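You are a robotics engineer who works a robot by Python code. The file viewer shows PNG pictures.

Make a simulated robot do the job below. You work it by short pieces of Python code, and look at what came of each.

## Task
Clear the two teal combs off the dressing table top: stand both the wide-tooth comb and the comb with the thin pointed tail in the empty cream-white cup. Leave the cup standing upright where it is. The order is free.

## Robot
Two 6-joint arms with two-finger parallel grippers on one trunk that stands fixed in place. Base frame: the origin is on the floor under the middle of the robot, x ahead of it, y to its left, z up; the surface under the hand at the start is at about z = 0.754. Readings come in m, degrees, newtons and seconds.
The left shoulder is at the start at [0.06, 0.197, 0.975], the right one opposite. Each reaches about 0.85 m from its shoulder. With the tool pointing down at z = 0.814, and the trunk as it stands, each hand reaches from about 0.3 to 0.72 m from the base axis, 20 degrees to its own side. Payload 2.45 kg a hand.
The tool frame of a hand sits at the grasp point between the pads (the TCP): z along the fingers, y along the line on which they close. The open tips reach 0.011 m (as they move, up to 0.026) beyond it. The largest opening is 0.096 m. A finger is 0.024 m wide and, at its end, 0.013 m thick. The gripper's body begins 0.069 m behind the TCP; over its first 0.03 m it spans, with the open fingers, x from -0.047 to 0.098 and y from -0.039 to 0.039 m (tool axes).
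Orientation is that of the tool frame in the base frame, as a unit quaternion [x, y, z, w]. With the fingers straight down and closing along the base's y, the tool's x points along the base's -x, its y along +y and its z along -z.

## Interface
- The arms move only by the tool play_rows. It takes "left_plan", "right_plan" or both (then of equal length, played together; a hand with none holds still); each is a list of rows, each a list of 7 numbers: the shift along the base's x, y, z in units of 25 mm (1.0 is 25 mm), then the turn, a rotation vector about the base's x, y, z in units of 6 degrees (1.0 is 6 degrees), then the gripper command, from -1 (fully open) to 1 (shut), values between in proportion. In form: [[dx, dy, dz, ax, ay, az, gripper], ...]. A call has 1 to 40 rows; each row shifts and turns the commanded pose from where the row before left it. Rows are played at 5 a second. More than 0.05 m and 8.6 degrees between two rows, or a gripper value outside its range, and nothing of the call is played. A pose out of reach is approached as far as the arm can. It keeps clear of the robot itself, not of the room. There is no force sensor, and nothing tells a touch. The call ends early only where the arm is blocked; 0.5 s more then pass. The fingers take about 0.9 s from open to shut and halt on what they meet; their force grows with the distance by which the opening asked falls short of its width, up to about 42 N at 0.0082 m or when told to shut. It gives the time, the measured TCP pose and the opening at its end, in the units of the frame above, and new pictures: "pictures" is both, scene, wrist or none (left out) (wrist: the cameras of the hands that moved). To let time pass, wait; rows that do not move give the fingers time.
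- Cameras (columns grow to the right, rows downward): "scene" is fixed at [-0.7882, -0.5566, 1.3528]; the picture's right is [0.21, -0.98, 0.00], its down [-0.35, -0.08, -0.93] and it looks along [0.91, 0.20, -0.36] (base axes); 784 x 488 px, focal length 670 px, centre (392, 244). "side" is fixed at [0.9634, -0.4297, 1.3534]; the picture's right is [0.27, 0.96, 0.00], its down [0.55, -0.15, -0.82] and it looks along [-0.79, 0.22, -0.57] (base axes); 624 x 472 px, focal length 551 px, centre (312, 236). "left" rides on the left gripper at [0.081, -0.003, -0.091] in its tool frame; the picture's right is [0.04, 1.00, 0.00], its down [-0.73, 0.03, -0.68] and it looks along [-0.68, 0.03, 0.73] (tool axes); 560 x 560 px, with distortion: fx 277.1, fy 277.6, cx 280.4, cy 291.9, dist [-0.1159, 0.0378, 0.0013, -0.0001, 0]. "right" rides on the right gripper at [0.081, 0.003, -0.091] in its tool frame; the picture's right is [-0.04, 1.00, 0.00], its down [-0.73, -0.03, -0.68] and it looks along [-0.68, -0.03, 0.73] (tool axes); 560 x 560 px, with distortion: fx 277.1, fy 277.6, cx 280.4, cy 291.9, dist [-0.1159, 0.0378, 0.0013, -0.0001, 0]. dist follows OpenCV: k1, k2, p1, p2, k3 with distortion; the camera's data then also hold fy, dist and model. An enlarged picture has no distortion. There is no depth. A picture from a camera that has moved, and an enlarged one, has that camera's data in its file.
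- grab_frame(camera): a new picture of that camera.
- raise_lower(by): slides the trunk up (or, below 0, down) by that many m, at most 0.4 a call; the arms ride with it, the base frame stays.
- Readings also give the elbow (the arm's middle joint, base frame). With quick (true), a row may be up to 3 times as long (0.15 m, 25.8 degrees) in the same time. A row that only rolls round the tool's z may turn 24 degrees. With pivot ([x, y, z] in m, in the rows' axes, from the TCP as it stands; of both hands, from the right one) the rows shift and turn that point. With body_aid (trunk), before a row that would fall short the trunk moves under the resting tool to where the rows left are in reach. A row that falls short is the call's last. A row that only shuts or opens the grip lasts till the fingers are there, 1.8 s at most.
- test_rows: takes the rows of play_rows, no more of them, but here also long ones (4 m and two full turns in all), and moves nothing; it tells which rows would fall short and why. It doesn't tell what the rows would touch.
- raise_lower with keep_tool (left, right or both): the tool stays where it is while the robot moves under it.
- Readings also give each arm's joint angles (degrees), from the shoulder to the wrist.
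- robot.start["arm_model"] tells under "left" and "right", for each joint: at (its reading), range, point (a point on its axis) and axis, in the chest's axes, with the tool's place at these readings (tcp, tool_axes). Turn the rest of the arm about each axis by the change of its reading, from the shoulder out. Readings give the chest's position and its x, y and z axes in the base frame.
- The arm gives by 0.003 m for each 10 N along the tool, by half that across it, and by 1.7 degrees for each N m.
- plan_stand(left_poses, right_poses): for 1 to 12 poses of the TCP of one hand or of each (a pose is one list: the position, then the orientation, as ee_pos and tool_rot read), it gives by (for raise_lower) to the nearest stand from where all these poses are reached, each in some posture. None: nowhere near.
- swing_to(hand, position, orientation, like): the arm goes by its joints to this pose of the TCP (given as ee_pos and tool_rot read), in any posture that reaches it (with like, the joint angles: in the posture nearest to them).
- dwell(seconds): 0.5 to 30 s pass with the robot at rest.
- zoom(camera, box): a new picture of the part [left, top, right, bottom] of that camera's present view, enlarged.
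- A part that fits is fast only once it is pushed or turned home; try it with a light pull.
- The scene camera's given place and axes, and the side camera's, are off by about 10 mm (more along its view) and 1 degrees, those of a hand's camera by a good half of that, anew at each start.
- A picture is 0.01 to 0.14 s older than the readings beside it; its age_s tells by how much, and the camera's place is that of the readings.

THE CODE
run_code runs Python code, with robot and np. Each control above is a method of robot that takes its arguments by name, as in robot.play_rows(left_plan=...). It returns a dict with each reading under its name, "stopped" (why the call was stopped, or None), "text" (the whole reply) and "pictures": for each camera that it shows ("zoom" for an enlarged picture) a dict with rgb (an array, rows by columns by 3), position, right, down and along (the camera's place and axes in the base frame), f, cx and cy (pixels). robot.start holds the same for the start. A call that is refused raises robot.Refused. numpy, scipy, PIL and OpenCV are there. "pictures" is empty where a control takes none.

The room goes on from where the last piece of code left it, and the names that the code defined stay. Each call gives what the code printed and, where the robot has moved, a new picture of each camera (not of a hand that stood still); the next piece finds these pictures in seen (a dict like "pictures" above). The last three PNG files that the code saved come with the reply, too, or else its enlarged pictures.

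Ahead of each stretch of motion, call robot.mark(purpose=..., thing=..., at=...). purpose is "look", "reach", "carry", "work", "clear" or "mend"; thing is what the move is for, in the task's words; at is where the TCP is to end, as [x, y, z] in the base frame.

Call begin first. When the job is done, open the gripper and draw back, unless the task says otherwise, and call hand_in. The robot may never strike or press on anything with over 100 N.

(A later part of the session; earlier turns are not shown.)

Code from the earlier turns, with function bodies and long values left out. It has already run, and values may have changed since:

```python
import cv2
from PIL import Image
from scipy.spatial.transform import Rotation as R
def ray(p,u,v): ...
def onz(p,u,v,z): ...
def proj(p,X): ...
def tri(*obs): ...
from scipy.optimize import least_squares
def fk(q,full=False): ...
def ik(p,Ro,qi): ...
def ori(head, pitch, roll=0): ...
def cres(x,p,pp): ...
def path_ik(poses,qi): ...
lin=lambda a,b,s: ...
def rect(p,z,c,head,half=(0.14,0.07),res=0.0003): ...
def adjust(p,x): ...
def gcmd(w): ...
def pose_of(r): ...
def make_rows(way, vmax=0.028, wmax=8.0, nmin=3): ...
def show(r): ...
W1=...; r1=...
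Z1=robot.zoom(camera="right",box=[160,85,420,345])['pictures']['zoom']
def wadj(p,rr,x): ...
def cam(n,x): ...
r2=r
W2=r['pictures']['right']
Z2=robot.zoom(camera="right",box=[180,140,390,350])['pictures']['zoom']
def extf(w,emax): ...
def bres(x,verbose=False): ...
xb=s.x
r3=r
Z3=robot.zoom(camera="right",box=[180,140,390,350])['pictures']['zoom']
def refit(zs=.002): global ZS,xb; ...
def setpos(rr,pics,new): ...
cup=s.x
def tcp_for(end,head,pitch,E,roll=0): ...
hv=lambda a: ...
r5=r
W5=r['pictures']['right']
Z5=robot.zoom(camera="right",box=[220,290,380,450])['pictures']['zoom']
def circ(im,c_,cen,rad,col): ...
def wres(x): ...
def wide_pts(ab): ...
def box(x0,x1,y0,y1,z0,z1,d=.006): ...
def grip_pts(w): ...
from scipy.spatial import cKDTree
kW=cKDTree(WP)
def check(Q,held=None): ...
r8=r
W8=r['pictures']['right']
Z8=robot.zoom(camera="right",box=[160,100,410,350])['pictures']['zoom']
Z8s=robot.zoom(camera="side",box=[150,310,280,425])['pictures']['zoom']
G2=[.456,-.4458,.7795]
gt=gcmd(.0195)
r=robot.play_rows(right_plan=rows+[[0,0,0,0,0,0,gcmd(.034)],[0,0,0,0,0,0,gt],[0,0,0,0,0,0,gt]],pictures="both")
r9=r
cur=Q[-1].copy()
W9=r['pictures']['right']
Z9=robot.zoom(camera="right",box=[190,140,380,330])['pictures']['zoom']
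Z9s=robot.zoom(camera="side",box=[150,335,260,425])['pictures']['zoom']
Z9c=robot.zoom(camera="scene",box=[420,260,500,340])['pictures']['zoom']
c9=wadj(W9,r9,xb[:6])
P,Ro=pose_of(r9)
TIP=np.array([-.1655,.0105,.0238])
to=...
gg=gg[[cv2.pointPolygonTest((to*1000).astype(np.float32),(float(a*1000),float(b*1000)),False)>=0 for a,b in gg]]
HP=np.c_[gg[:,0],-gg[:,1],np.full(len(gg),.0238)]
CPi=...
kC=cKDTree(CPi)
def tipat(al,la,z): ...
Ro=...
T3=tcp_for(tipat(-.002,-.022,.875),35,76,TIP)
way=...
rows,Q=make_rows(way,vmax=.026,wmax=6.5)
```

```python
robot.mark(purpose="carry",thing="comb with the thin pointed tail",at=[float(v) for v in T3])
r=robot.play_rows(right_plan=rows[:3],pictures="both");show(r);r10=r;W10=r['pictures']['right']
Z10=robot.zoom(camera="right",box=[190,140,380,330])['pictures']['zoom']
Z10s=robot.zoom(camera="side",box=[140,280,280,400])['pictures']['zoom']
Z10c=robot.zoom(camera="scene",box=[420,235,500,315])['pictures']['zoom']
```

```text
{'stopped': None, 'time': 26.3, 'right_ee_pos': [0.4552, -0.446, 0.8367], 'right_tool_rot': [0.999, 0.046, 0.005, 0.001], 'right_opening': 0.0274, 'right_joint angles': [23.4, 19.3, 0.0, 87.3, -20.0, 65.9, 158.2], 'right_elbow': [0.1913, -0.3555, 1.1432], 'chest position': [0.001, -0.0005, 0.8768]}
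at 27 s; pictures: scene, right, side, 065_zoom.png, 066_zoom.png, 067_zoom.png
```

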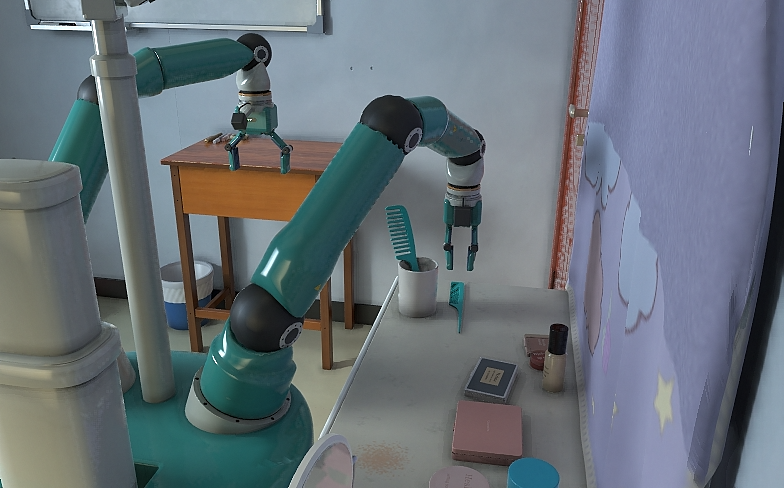

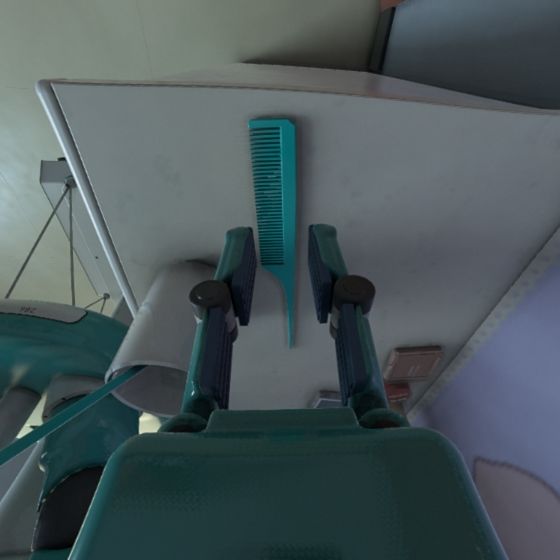

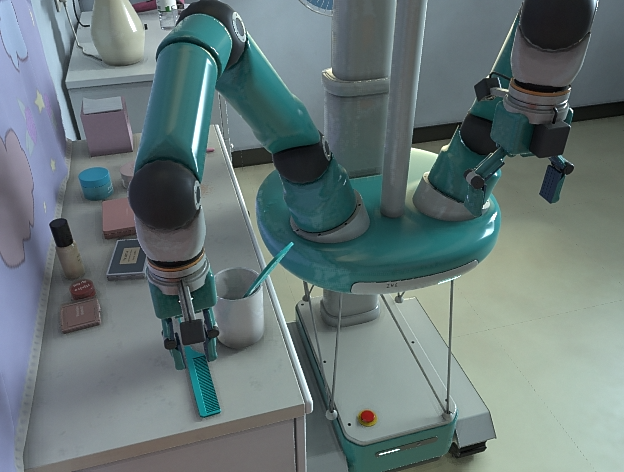

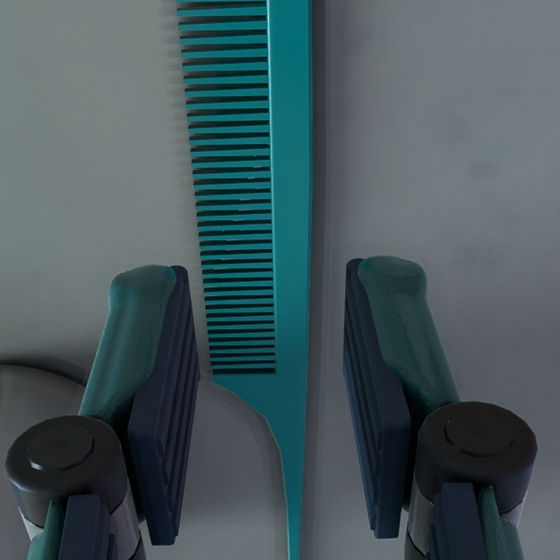

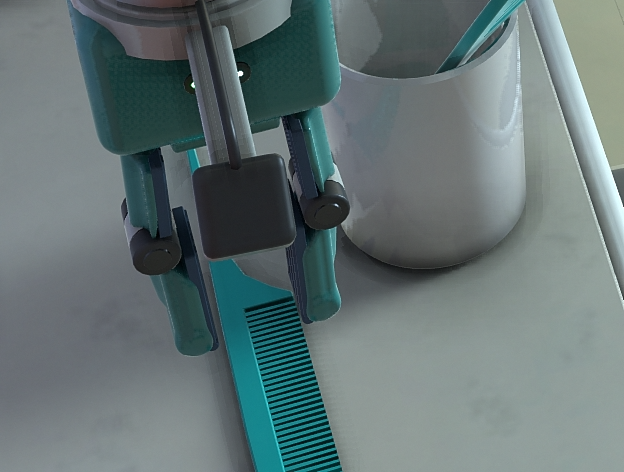

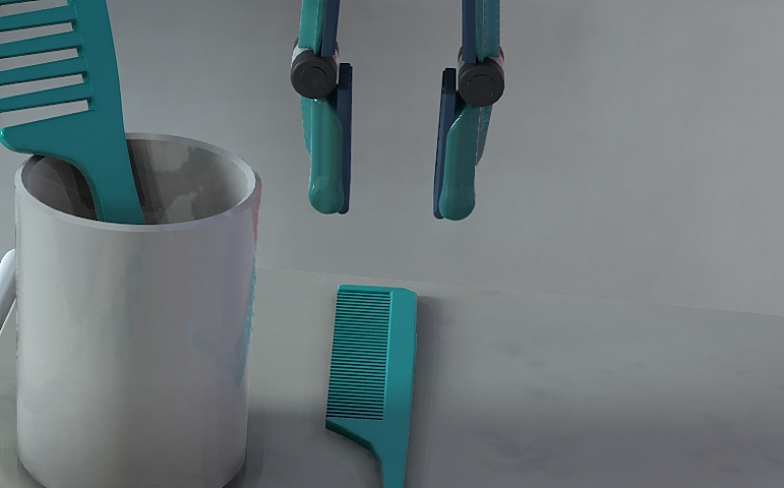

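```python
def crop(p,b,k): 
    return cv2.resize(p['rgb'][b[1]:b[3],b[0]:b[2]],None,fx=k,fy=k,interpolation=cv2.INTER_CUBIC)
Image.fromarray(crop(Z9,(130,220,410,420),4)).save('r1.png')
Image.fromarray(np.vstack([crop(Z9c,(270,120,500,290),4),crop(Z10c,(270,120,500,290),4)])).save('r2.png')
Image.fromarray(crop(Z9s,(150,230,430,450),4)).save('r3.png')
def tool_at(c_,rr,uv,z):
    P,Ro=pose_of(rr);o,d=ray(c_,*uv);o=Ro.T@(o-P);d=Ro.T@d
    return o+d*(z-o[2])/d[2]
def length(pic,rr,a,b,z):
    c_=wadj(pic,rr,xb[:6]);return np.linalg.norm(tool_at(c_,rr,a,z)-tool_at(c_,rr,b,z))
# depth of each comb's top face below the TCP, from its scale in the hover view and in the grasp view
for zt_ in(.754,.757,.760):
    L=length(Z1,r1,(299.5,89),(302,350),.8500-zt_)
    s=least_squares(lambda z:[length(Z3,r3,(323,69),(326,459),z[0])-L],[.02]);s2=least_squares(lambda z:[length(Z2,r2,(326,70),(328,461),z[0])-L],[.02])
    L2=length(Z8,r8,(287,89),(296,403),.8202-zt_)
    s3=least_squares(lambda z:[length(Z9,r9,(290,56),(300,521),z[0])-L2],[.02])
    print(zt_,'wide L %.4f depth open %.4f closed %.4f | tail L %.4f depth %.4f'%(L,s2.x[0],s.x[0],L2,s3.x[0]))
for nm,pic,rr,pp in (('Z9',Z9,r9,[(190,268),(201,378),(346,262),(343,370)]),('Z3',Z3,r3,[(138,251),(157,350),(401,240),(391,345)])):
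    for z in (.024,.026): print(nm,z,[tool_at(wadj(pic,rr,xb[:6]),rr,uv,z).round(4)[:2] for uv in pp])
```

```text
0.754 wide L 0.0890 depth open 0.0209 closed 0.0225 | tail L 0.0994 depth 0.0274
0.757 wide L 0.0875 depth open 0.0190 closed 0.0206 | tail L 0.0975 depth 0.0252
0.76 wide L 0.0861 depth open 0.0172 closed 0.0188 | tail L 0.0956 depth 0.0229
Z9 0.024 [array([ 0.0127, -0.0109]), array([-0.0105, -0.0114]), array([0.0128, 0.0151]), array([-0.0097,  0.0152])]
Z9 0.026 [array([ 0.0115, -0.0111]), array([-0.0121, -0.0116]), array([0.0116, 0.0153]), array([-0.0113,  0.0154])]
Z3 0.024 [array([ 0.0123, -0.0252]), array([-0.0115, -0.0252]), array([0.0126, 0.024 ]), array([-0.0121,  0.0241])]
Z3 0.026 [array([ 0.0111, -0.0257]), array([-0.013 , -0.0256]), array([0.0115, 0.0244]), array([-0.0137,  0.0245])]
at 27 s; pictures: r1.png, r2.png, r3.png
```

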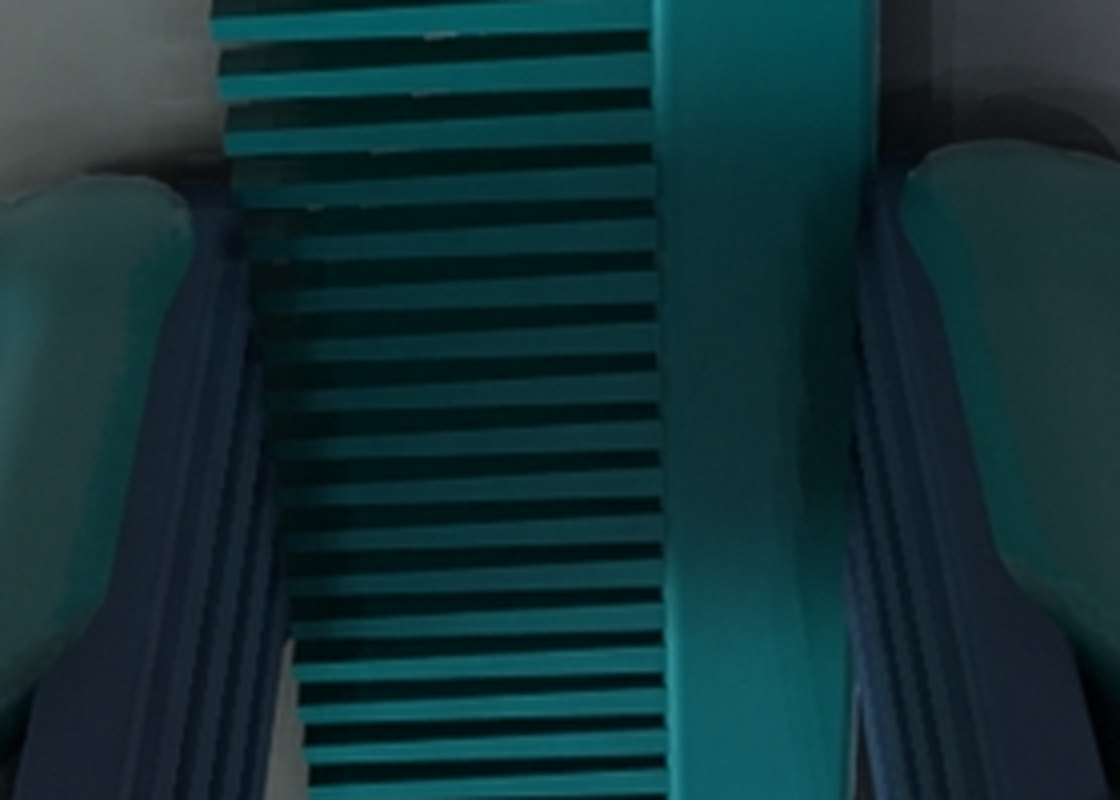

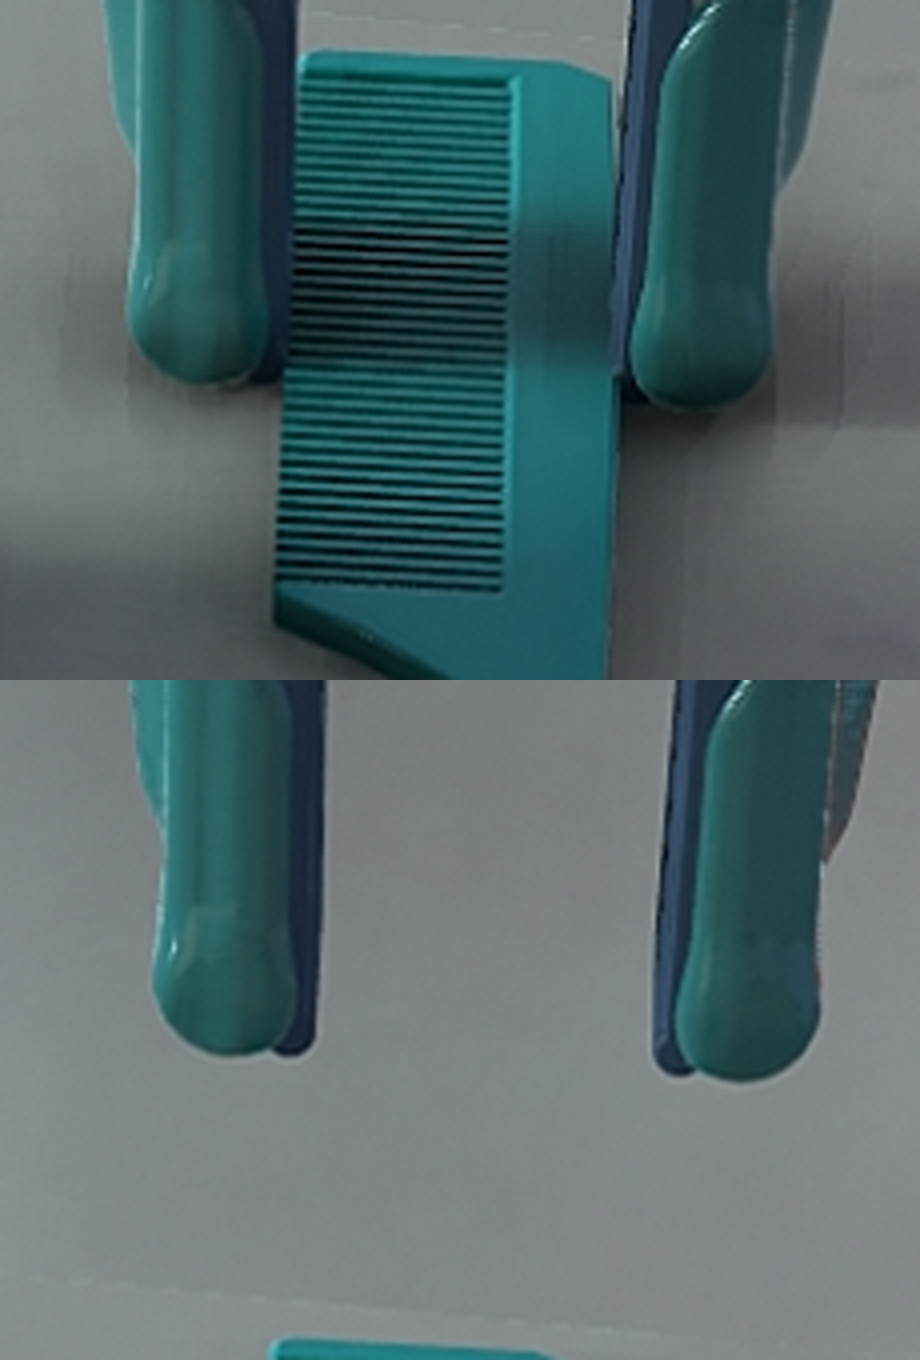

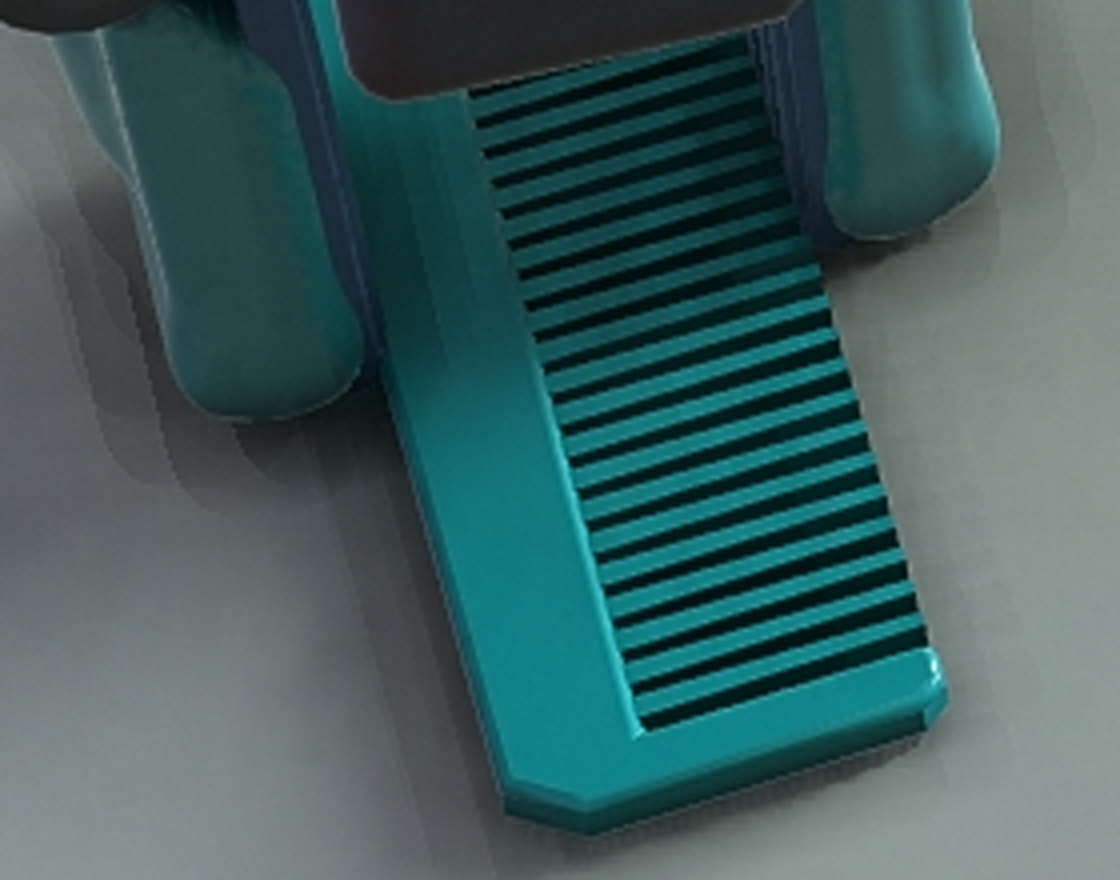

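```python
def mount(pic,rr):
    P,Ro=pose_of(rr);return Ro.T@(np.array(pic['position'])-P),Ro.T@np.array([pic['right'],pic['down'],pic['along']]).T
for nm,pic,rr in (('W1',W1,r1),('Z1',Z1,r1),('W2',W2,r2),('Z2',Z2,r2),('Z3',Z3,r3),('W5',W5,r5),('Z5',Z5,r5),('W8',W8,r8),('Z8',Z8,r8),('W9',W9,r9),('Z9',Z9,r9),('W10',W10,r10),('Z10',Z10,r10)):
    print(nm,mount(pic,rr)[0])
mp,mR=mount(W8,r8)
def tcam(pic):
    q=dict(pic);Rm=R.from_rotvec(xb[3:6]).as_matrix()@mR;q['position']=mp+xb[:3];q['right'],q['down'],q['along']=Rm.T;return q
def tl(pic,a,b,z): return np.linalg.norm(onz(tcam(pic),*a,z)-onz(tcam(pic),*b,z))
for zt_ in(.755,.757,.759):
    L=tl(Z1,(299.5,89),(302,350),.8500-zt_)
    s=least_squares(lambda z:[tl(Z3,(323,69),(326,459),z[0])-L],[.02]);s2=least_squares(lambda z:[tl(Z2,(326,70),(328,461),z[0])-L],[.02])
    L2=tl(Z8,(287,89),(296,403),.8202-zt_)
    s3=least_squares(lambda z:[tl(Z9,(290,56),(300,521),z[0])-L2],[.02])
    print(zt_,'wide L %.4f depth open %.4f closed %.4f | tail L %.4f depth %.4f'%(L,s2.x[0],s.x[0],L2,s3.x[0]))
for z in (.024,.026): print(z,[onz(tcam(Z9),*uv,z).round(4)[:2] for uv in [(190,268),(201,378),(346,262),(343,370)]])
Z11=robot.zoom(camera="right",box=[160,100,410,350]);print({k:v for k,v in Z11.items() if 'right_' in k});Z11=Z11['pictures']['zoom']
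def wcam(pic,q):
    t=tcam(pic);Ro=ori(*q[3:6]);t['position']=q[:3]+Ro@t['position']
    for k in('right','down','along'):t[k]=Ro@t[k]
    return t
cur=Q[3].copy();print(cur)
Image.fromarray(np.vstack([rect(wcam(Z11,cur),.7555,(.456,-.4458),5.1,half=(.12,.03),res=.0002),rect(wcam(Z9,Q[0]),.7555,(.456,-.4458),5.1,half=(.12,.03),res=.0002),rect(wcam(Z8,np.array([.456,-.445,.82,4.7,0,0])),.7555,(.456,-.4458),5.1,half=(.12,.03),res=.0002)])).save('r1.png')
```

```text
W1 [ 0.0802  0.0014 -0.0897]
Z1 [ 0.0802  0.0014 -0.0897]
W2 [ 0.081   0.0008 -0.0914]
Z2 [ 0.081   0.0008 -0.0914]
Z3 [ 0.0814  0.0002 -0.0904]
W5 [ 0.0822  0.0017 -0.0918]
Z5 [ 0.0822  0.0017 -0.0918]
W8 [ 0.0803  0.0013 -0.0906]
Z8 [ 0.0803  0.0013 -0.0906]
W9 [ 0.0803  0.0029 -0.0894]
Z9 [ 0.0803  0.0029 -0.0894]
W10 [ 0.0813  0.0017 -0.0902]
Z10 [ 0.0815  0.0017 -0.0898]
0.755 wide L 0.0888 depth open 0.0216 closed 0.0223 | tail L 0.0988 depth 0.0259
0.757 wide L 0.0878 depth open 0.0204 closed 0.0211 | tail L 0.0975 depth 0.0244
0.759 wide L 0.0869 depth open 0.0192 closed 0.0199 | tail L 0.0962 depth 0.0229
0.024 [array([ 0.0124, -0.0125]), array([-0.0109, -0.013 ]), array([0.0125, 0.0137]), array([-0.0102,  0.0138])]
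0.026 [array([ 0.0113, -0.0128]), array([-0.0125, -0.0133]), array([0.0113, 0.0139]), array([-0.0117,  0.014 ])]
{}
[ 0.4559 -0.4458  0.8361  5.1942  0.5489  0.      0.0195]
at 27 s; pictures: r1.png
```

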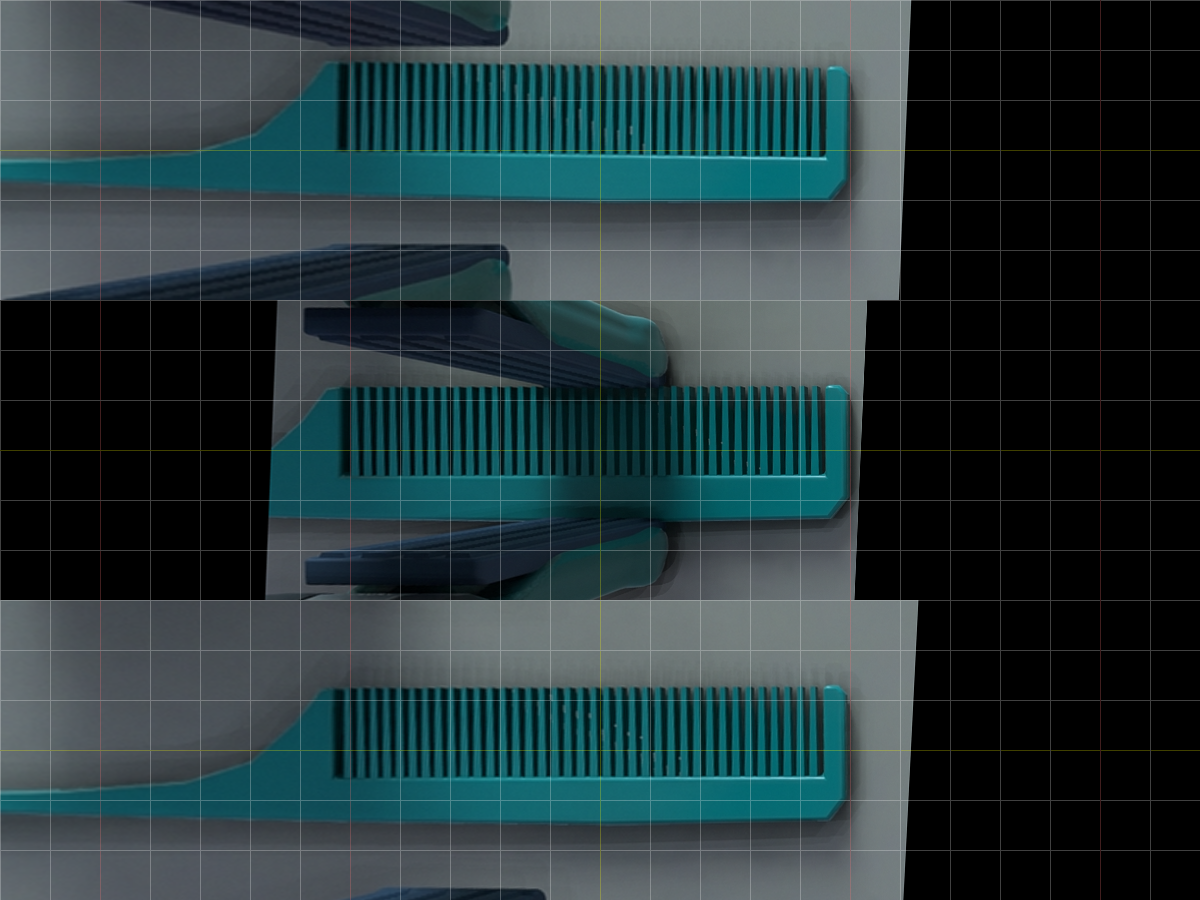

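```python
G2=[.4617,-.4416,.7765]
robot.mark(purpose="mend",thing="comb with the thin pointed tail",at=G2)
st=cur.copy();st[6]=.042
rows,Q=make_rows([st,[G2[0],G2[1],.80,4.5,0,0,.042],[*G2,4.5,0,0,.042]],vmax=.014)
r=robot.play_rows(right_plan=rows,pictures="both");show(r);r12=r;cur=Q[-1].copy()
Z12=robot.zoom(camera="right",box=[190,140,380,340])['pictures']['zoom']
Z12s=robot.zoom(camera="side",box=[160,350,240,420])['pictures']['zoom']
Z12c=robot.zoom(camera="scene",box=[430,270,490,320])['pictures']['zoom']
```

```text
{'stopped': None, 'time': 28.3, 'right_ee_pos': [0.4612, -0.4417, 0.7781], 'right_tool_rot': [0.999, 0.039, 0.001, 0.001], 'right_opening': 0.0423, 'right_joint angles': [24.8, 24.2, 0.0, 91.3, -21.7, 57.6, 161.3], 'right_elbow': [0.2145, -0.3615, 1.1264], 'chest position': [0.0006, -0.0001, 0.8769]}
at 28 s; pictures: scene, right, side, 071_zoom.png, 072_zoom.png, 073_zoom.png
```

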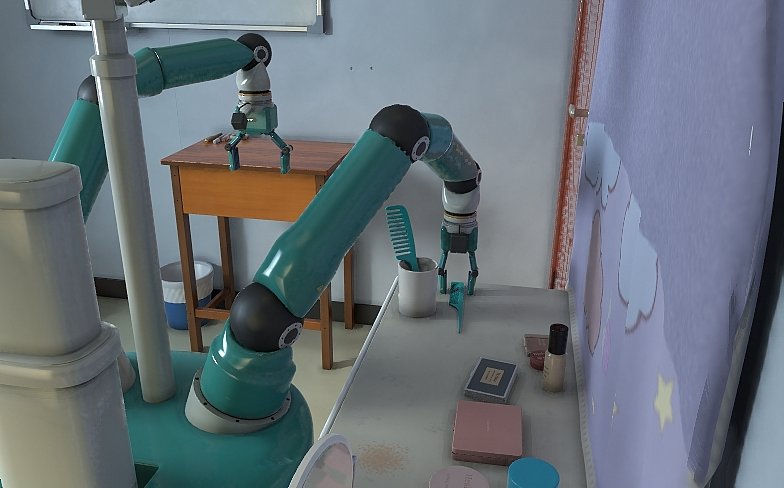

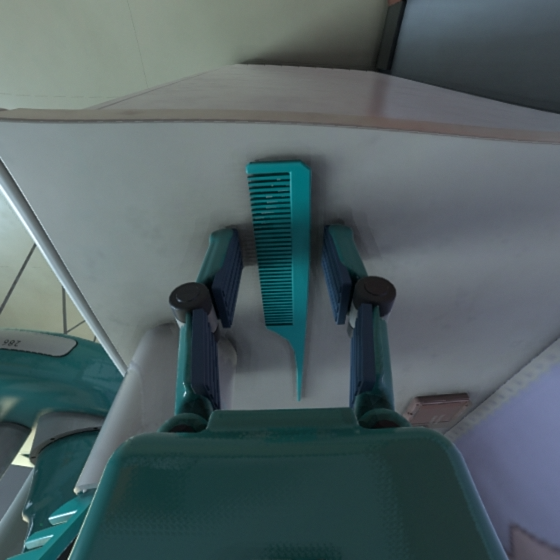

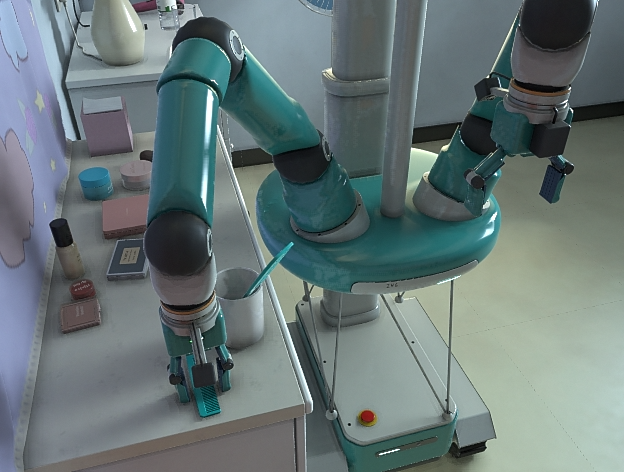

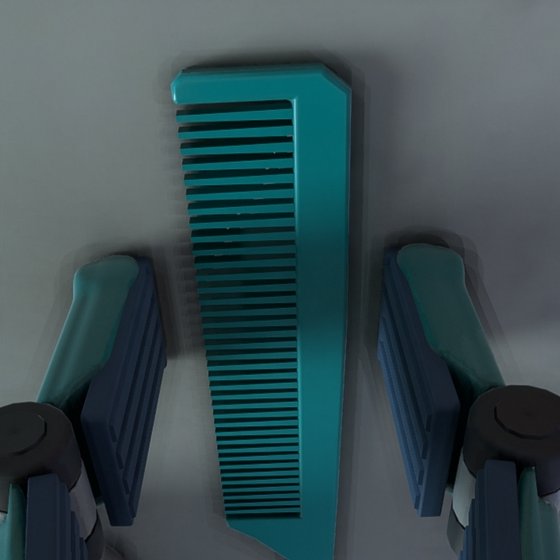

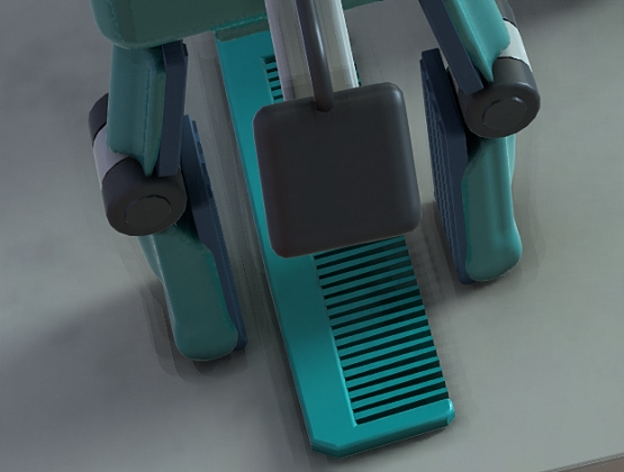

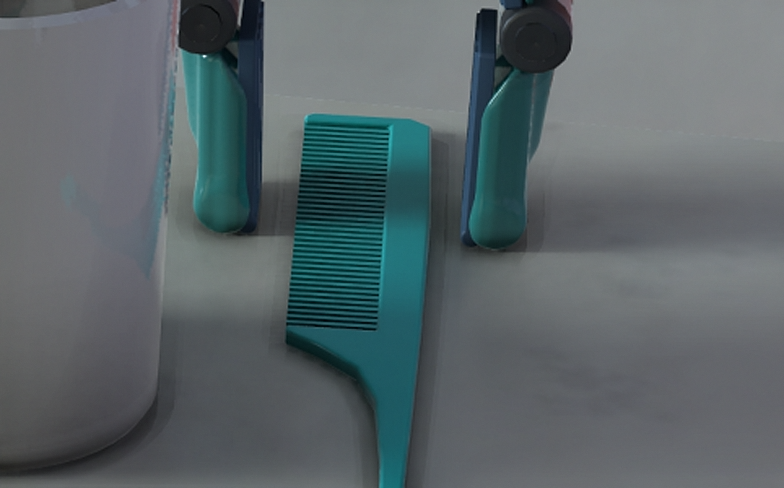

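```python
for L2 in (.0970,.0975):
    a=least_squares(lambda z:[tl(Z9,(290,56),(300,521),z[0])-L2],[.02]).x[0]
    b=least_squares(lambda z:[tl(Z12,(294,99),(301,519),z[0])-L2],[.02]).x[0]
    print(L2,a,b)
# the table's far edge and corner points give the real sinking of the hand
Image.fromarray(np.vstack([rect(wcam(Z12,cur),.7555,(.4617,-.4416),4.5,half=(.07,.03),res=.00012),rect(wcam(Z11,np.array([.4559,-.4458,.8361,5.1942,.5489,0])),.7555,(.4617,-.4416),4.5,half=(.07,.03),res=.00012)])).save('r1.png')
Image.fromarray(crop(Z12c,(170,150,560,290),3)).save('r2.png')
cs=adjust(Z12s,xb[6:12]);cc=adjust(Z12c,xb[12:18]);cw=wcam(Z12,cur)
print('inner corner',tri((cs,355,425),(cc,391,125),(cw,294,99)))
Ro=ori(*cur[3:6])
for sx in(1,-1):
    for sy in (1,-1):
        X=cur[:3]+Ro@[sx*.012,sy*.0212,extf(.0423,.026)];print(sx,sy,proj(cs,X),proj(cc,X))
```

```text
0.097 0.023845223305453814 0.02227402783490884
0.0975 0.024445383239470698 0.022866088823886972
inner corner (array([ 0.5008, -0.4432,  0.756 ]), array([0.0006, 0.0007, 0.001 ]))
1 1 [[244.761  359.5456]] [[468.7492 202.9362]]
1 -1 [[460.0609 297.8473]] [[265.577  191.3395]]
-1 1 [[223.3147 266.2447]] [[466.5418 252.9414]]
-1 -1 [[433.6787 207.5543]] [[260.0439 240.9769]]
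at 28 s; pictures: r1.png, r2.png
```

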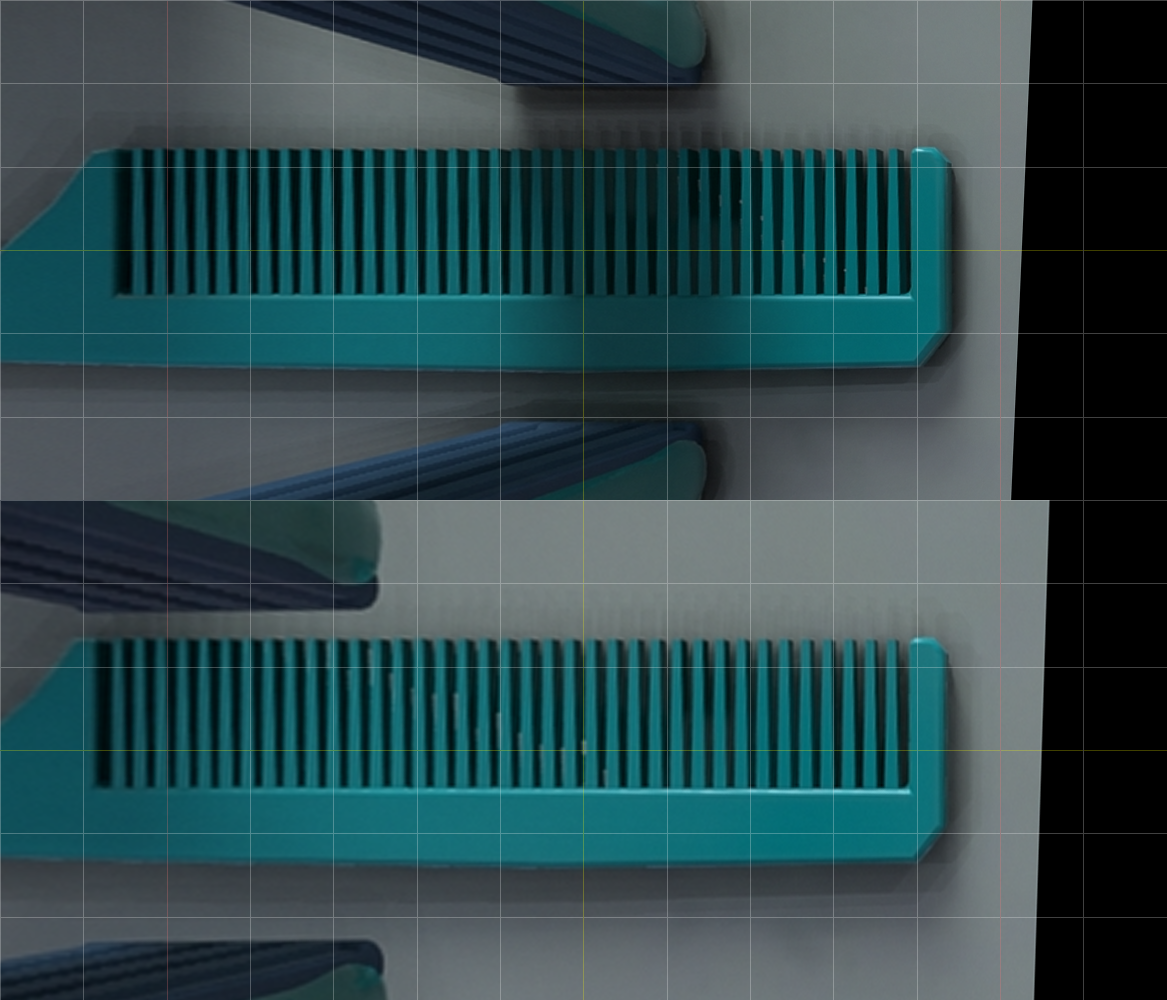

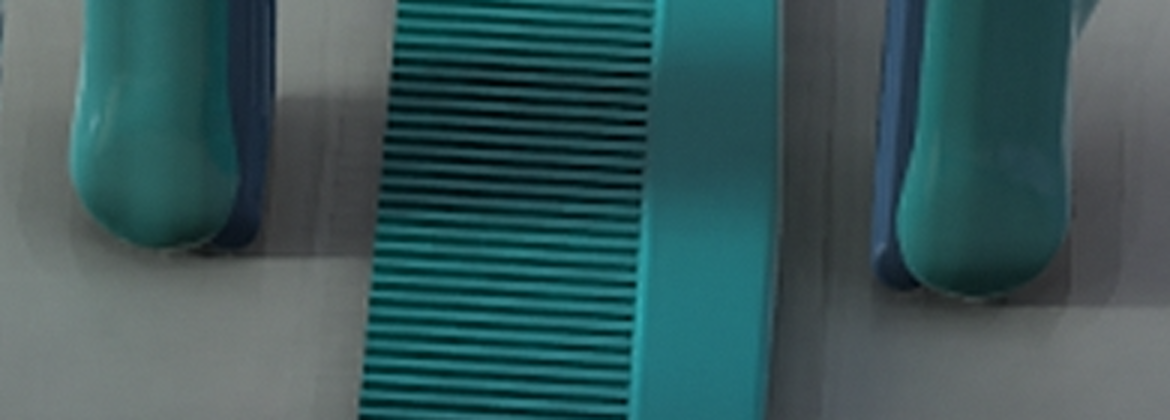

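```python
r=robot.play_rows(right_plan=[[0,0,0,0,0,0,1.0],[0,0,0,0,0,0,1.0]],pictures="both");show(r);r13=r;cur[6]=0
Z13=robot.zoom(camera="right",box=[190,140,380,340])['pictures']['zoom']
Z13s=robot.zoom(camera="side",box=[160,350,240,420])['pictures']['zoom']
Z13c=robot.zoom(camera="scene",box=[430,270,490,320])['pictures']['zoom']
```

```text
{'stopped': None, 'time': 29.4, 'right_ee_pos': [0.4617, -0.4401, 0.7801], 'right_tool_rot': [0.999, 0.039, 0.002, 0.0], 'right_opening': 0.0271, 'right_joint angles': [24.9, 24.1, 0.0, 91.3, -21.5, 57.7, 161.2], 'right_elbow': [0.2153, -0.3647, 1.1243], 'chest position': [0.0005, 0.0, 0.8768]}
at 29 s; pictures: scene, right, side, 076_zoom.png, 077_zoom.png, 078_zoom.png
```

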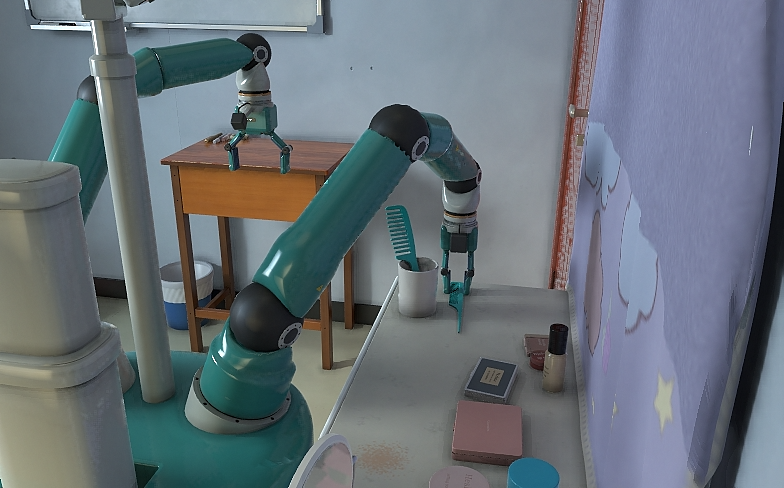

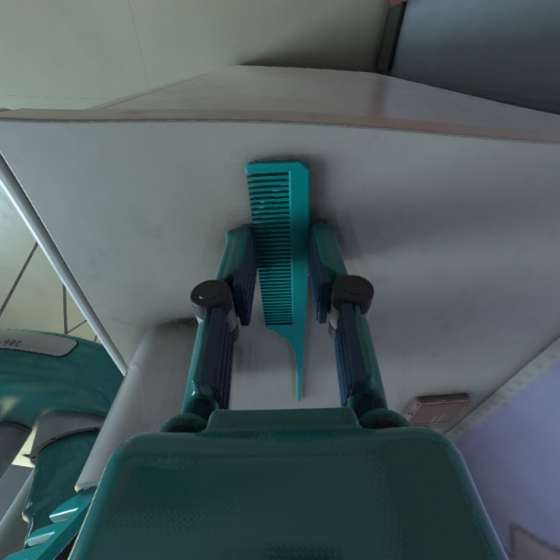

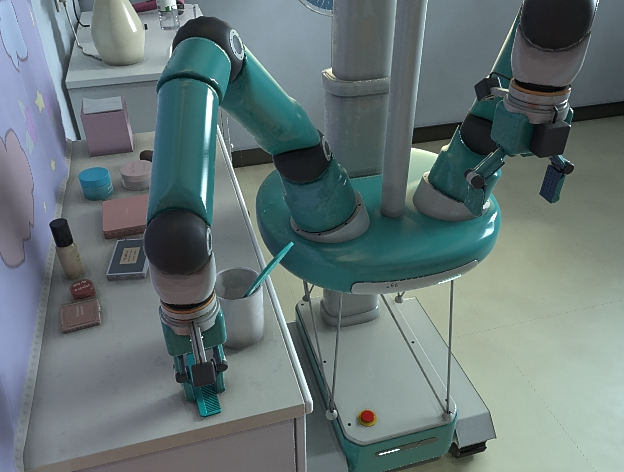

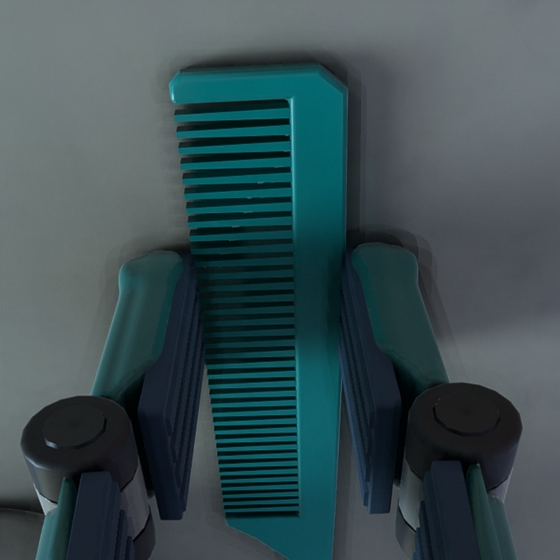

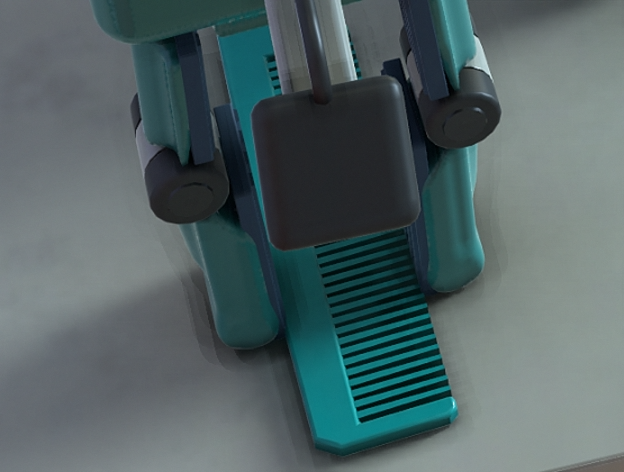

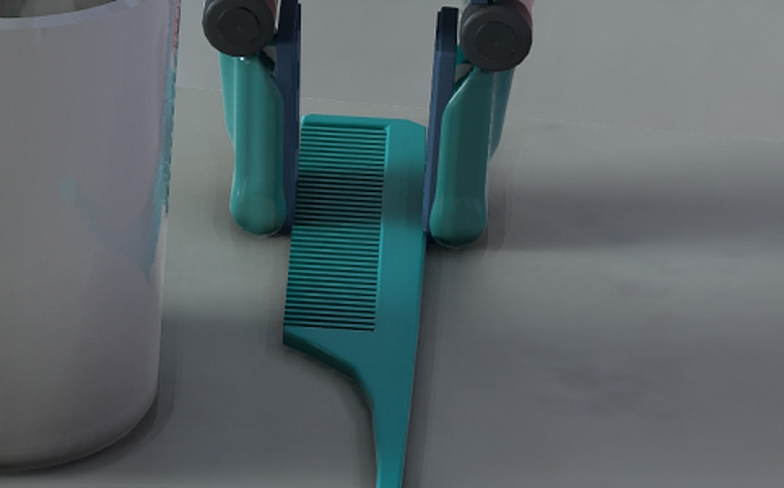

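```python
robot.mark(purpose="carry",thing="comb with the thin pointed tail",at=[float(v) for v in T3])
st=cur.copy();en=cur.copy();en[2]=.800
rows,Q=make_rows([st,en],vmax=.009)
r=robot.play_rows(right_plan=rows,pictures="both");show(r);r14=r;cur=Q[-1].copy();W14=r['pictures']['right']
Z14=robot.zoom(camera="right",box=[190,140,380,340])['pictures']['zoom']
Z14s=robot.zoom(camera="side",box=[150,325,250,420])['pictures']['zoom']
Z14c=robot.zoom(camera="scene",box=[420,260,500,335])['pictures']['zoom']
```

```text
{'stopped': None, 'time': 30.9, 'right_ee_pos': [0.4619, -0.441, 0.8002], 'right_tool_rot': [0.999, 0.039, 0.001, 0.001], 'right_opening': 0.0271, 'right_joint angles': [24.1, 22.5, 0.0, 89.7, -20.9, 60.8, 160.6], 'right_elbow': [0.2091, -0.3609, 1.1324], 'chest position': [0.0009, -0.0004, 0.8768]}
at 31 s; pictures: scene, right, side, 081_zoom.png, 082_zoom.png, 083_zoom.png
```

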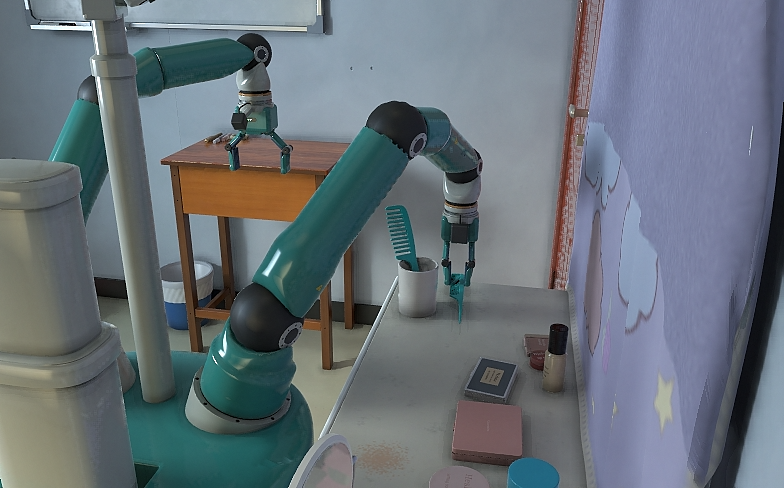

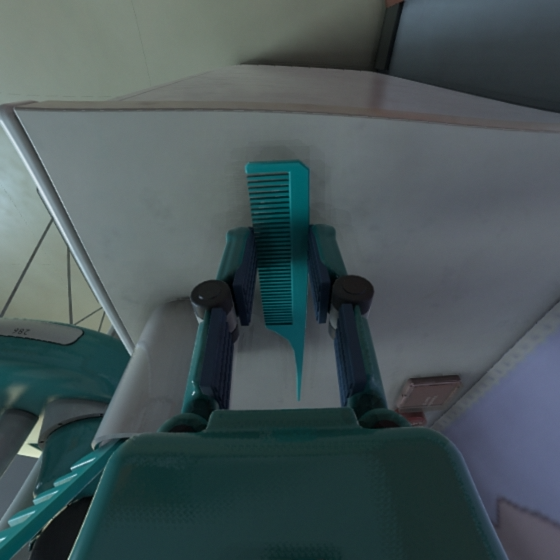

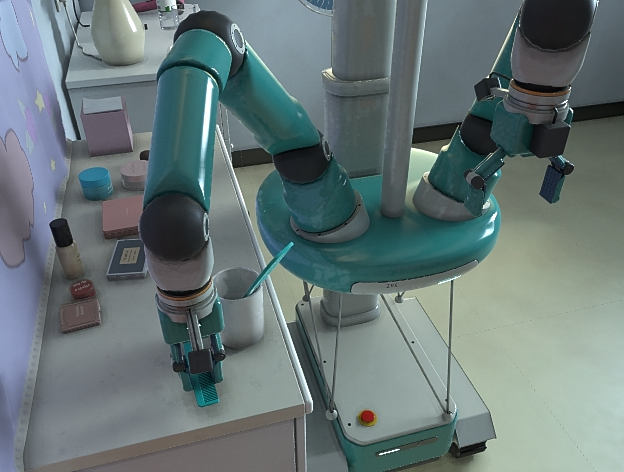

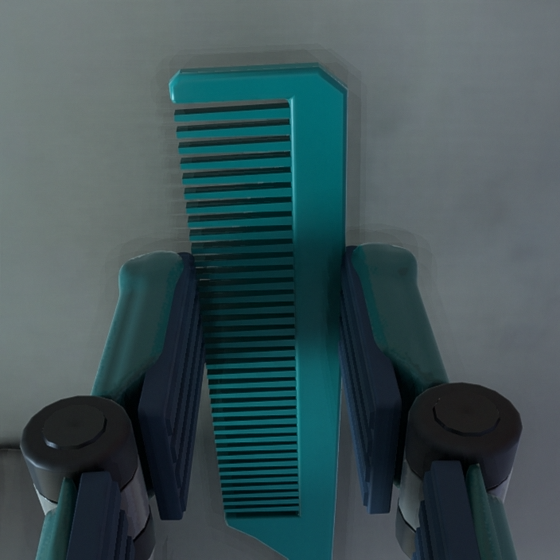

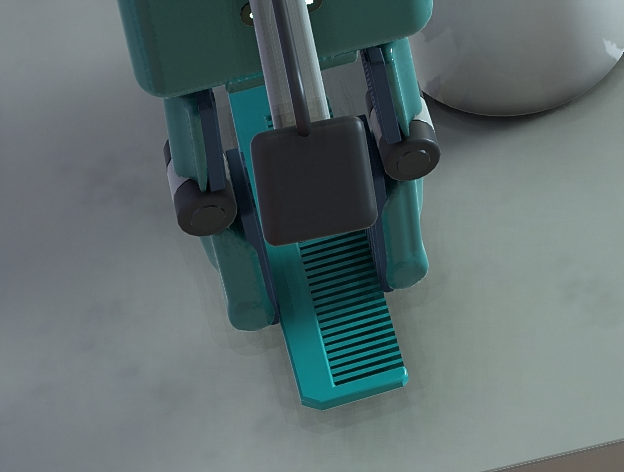

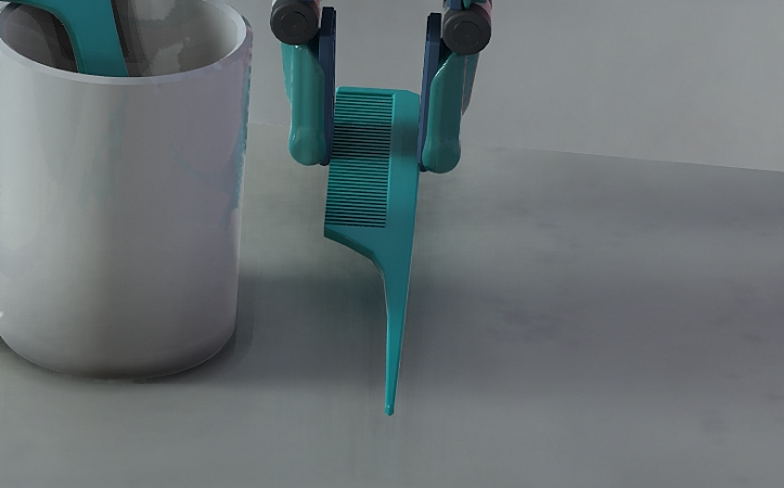

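```python
TIP=np.array([-.1700,.0105,.0245]);HP=np.c_[gg[:,0]-.0045,-gg[:,1],np.full(len(gg),.0245)]
T3=tcp_for(tipat(-.002,-.022,.872),35,76,TIP)
robot.mark(purpose="carry",thing="comb with the thin pointed tail",at=[float(v) for v in T3])
way=[cur,[cur[0],cur[1]-.001,.83,5,1.5,0,0],[.455,-.443,.925,10,24,0,0],[.427,-.424,1.015,22,52,0,0],[*T3,35,76,0,0]]
rows,Q=make_rows(way,vmax=.02,wmax=5.2)
print(len(rows),min(kC.query(q[:3]+HP@ori(*q[3:6]).T)[0].min() for q in Q),min(kW.query(q[:3]+HP@ori(*q[3:6]).T)[0].min() for q in Q))
r=robot.play_rows(right_plan=rows,pictures="both");show(r);r15=r;cur=Q[-1].copy();W15=r['pictures']['right']
Z15=robot.zoom(camera="right",box=[210,290,350,430])['pictures']['zoom']
Z15c=robot.zoom(camera="scene",box=[350,195,490,325])['pictures']['zoom']
Z15s=robot.zoom(camera="side",box=[170,215,310,355])['pictures']['zoom']
```

```text
20 0.024098266604376157 0.04635926266105552
{'stopped': None, 'time': 35.2, 'right_ee_pos': [0.387, -0.3752, 1.0419], 'right_tool_rot': [0.751, 0.234, 0.589, -0.185], 'right_opening': 0.0271, 'right_joint angles': [54.2, -11.5, 0.0, 113.8, 67.2, 78.7, 63.5], 'right_elbow': [0.0361, -0.29, 1.2019], 'chest position': [0.0007, -0.0003, 0.8768]}
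at 35 s; pictures: scene, right, side, 086_zoom.png, 087_zoom.png, 088_zoom.png
```

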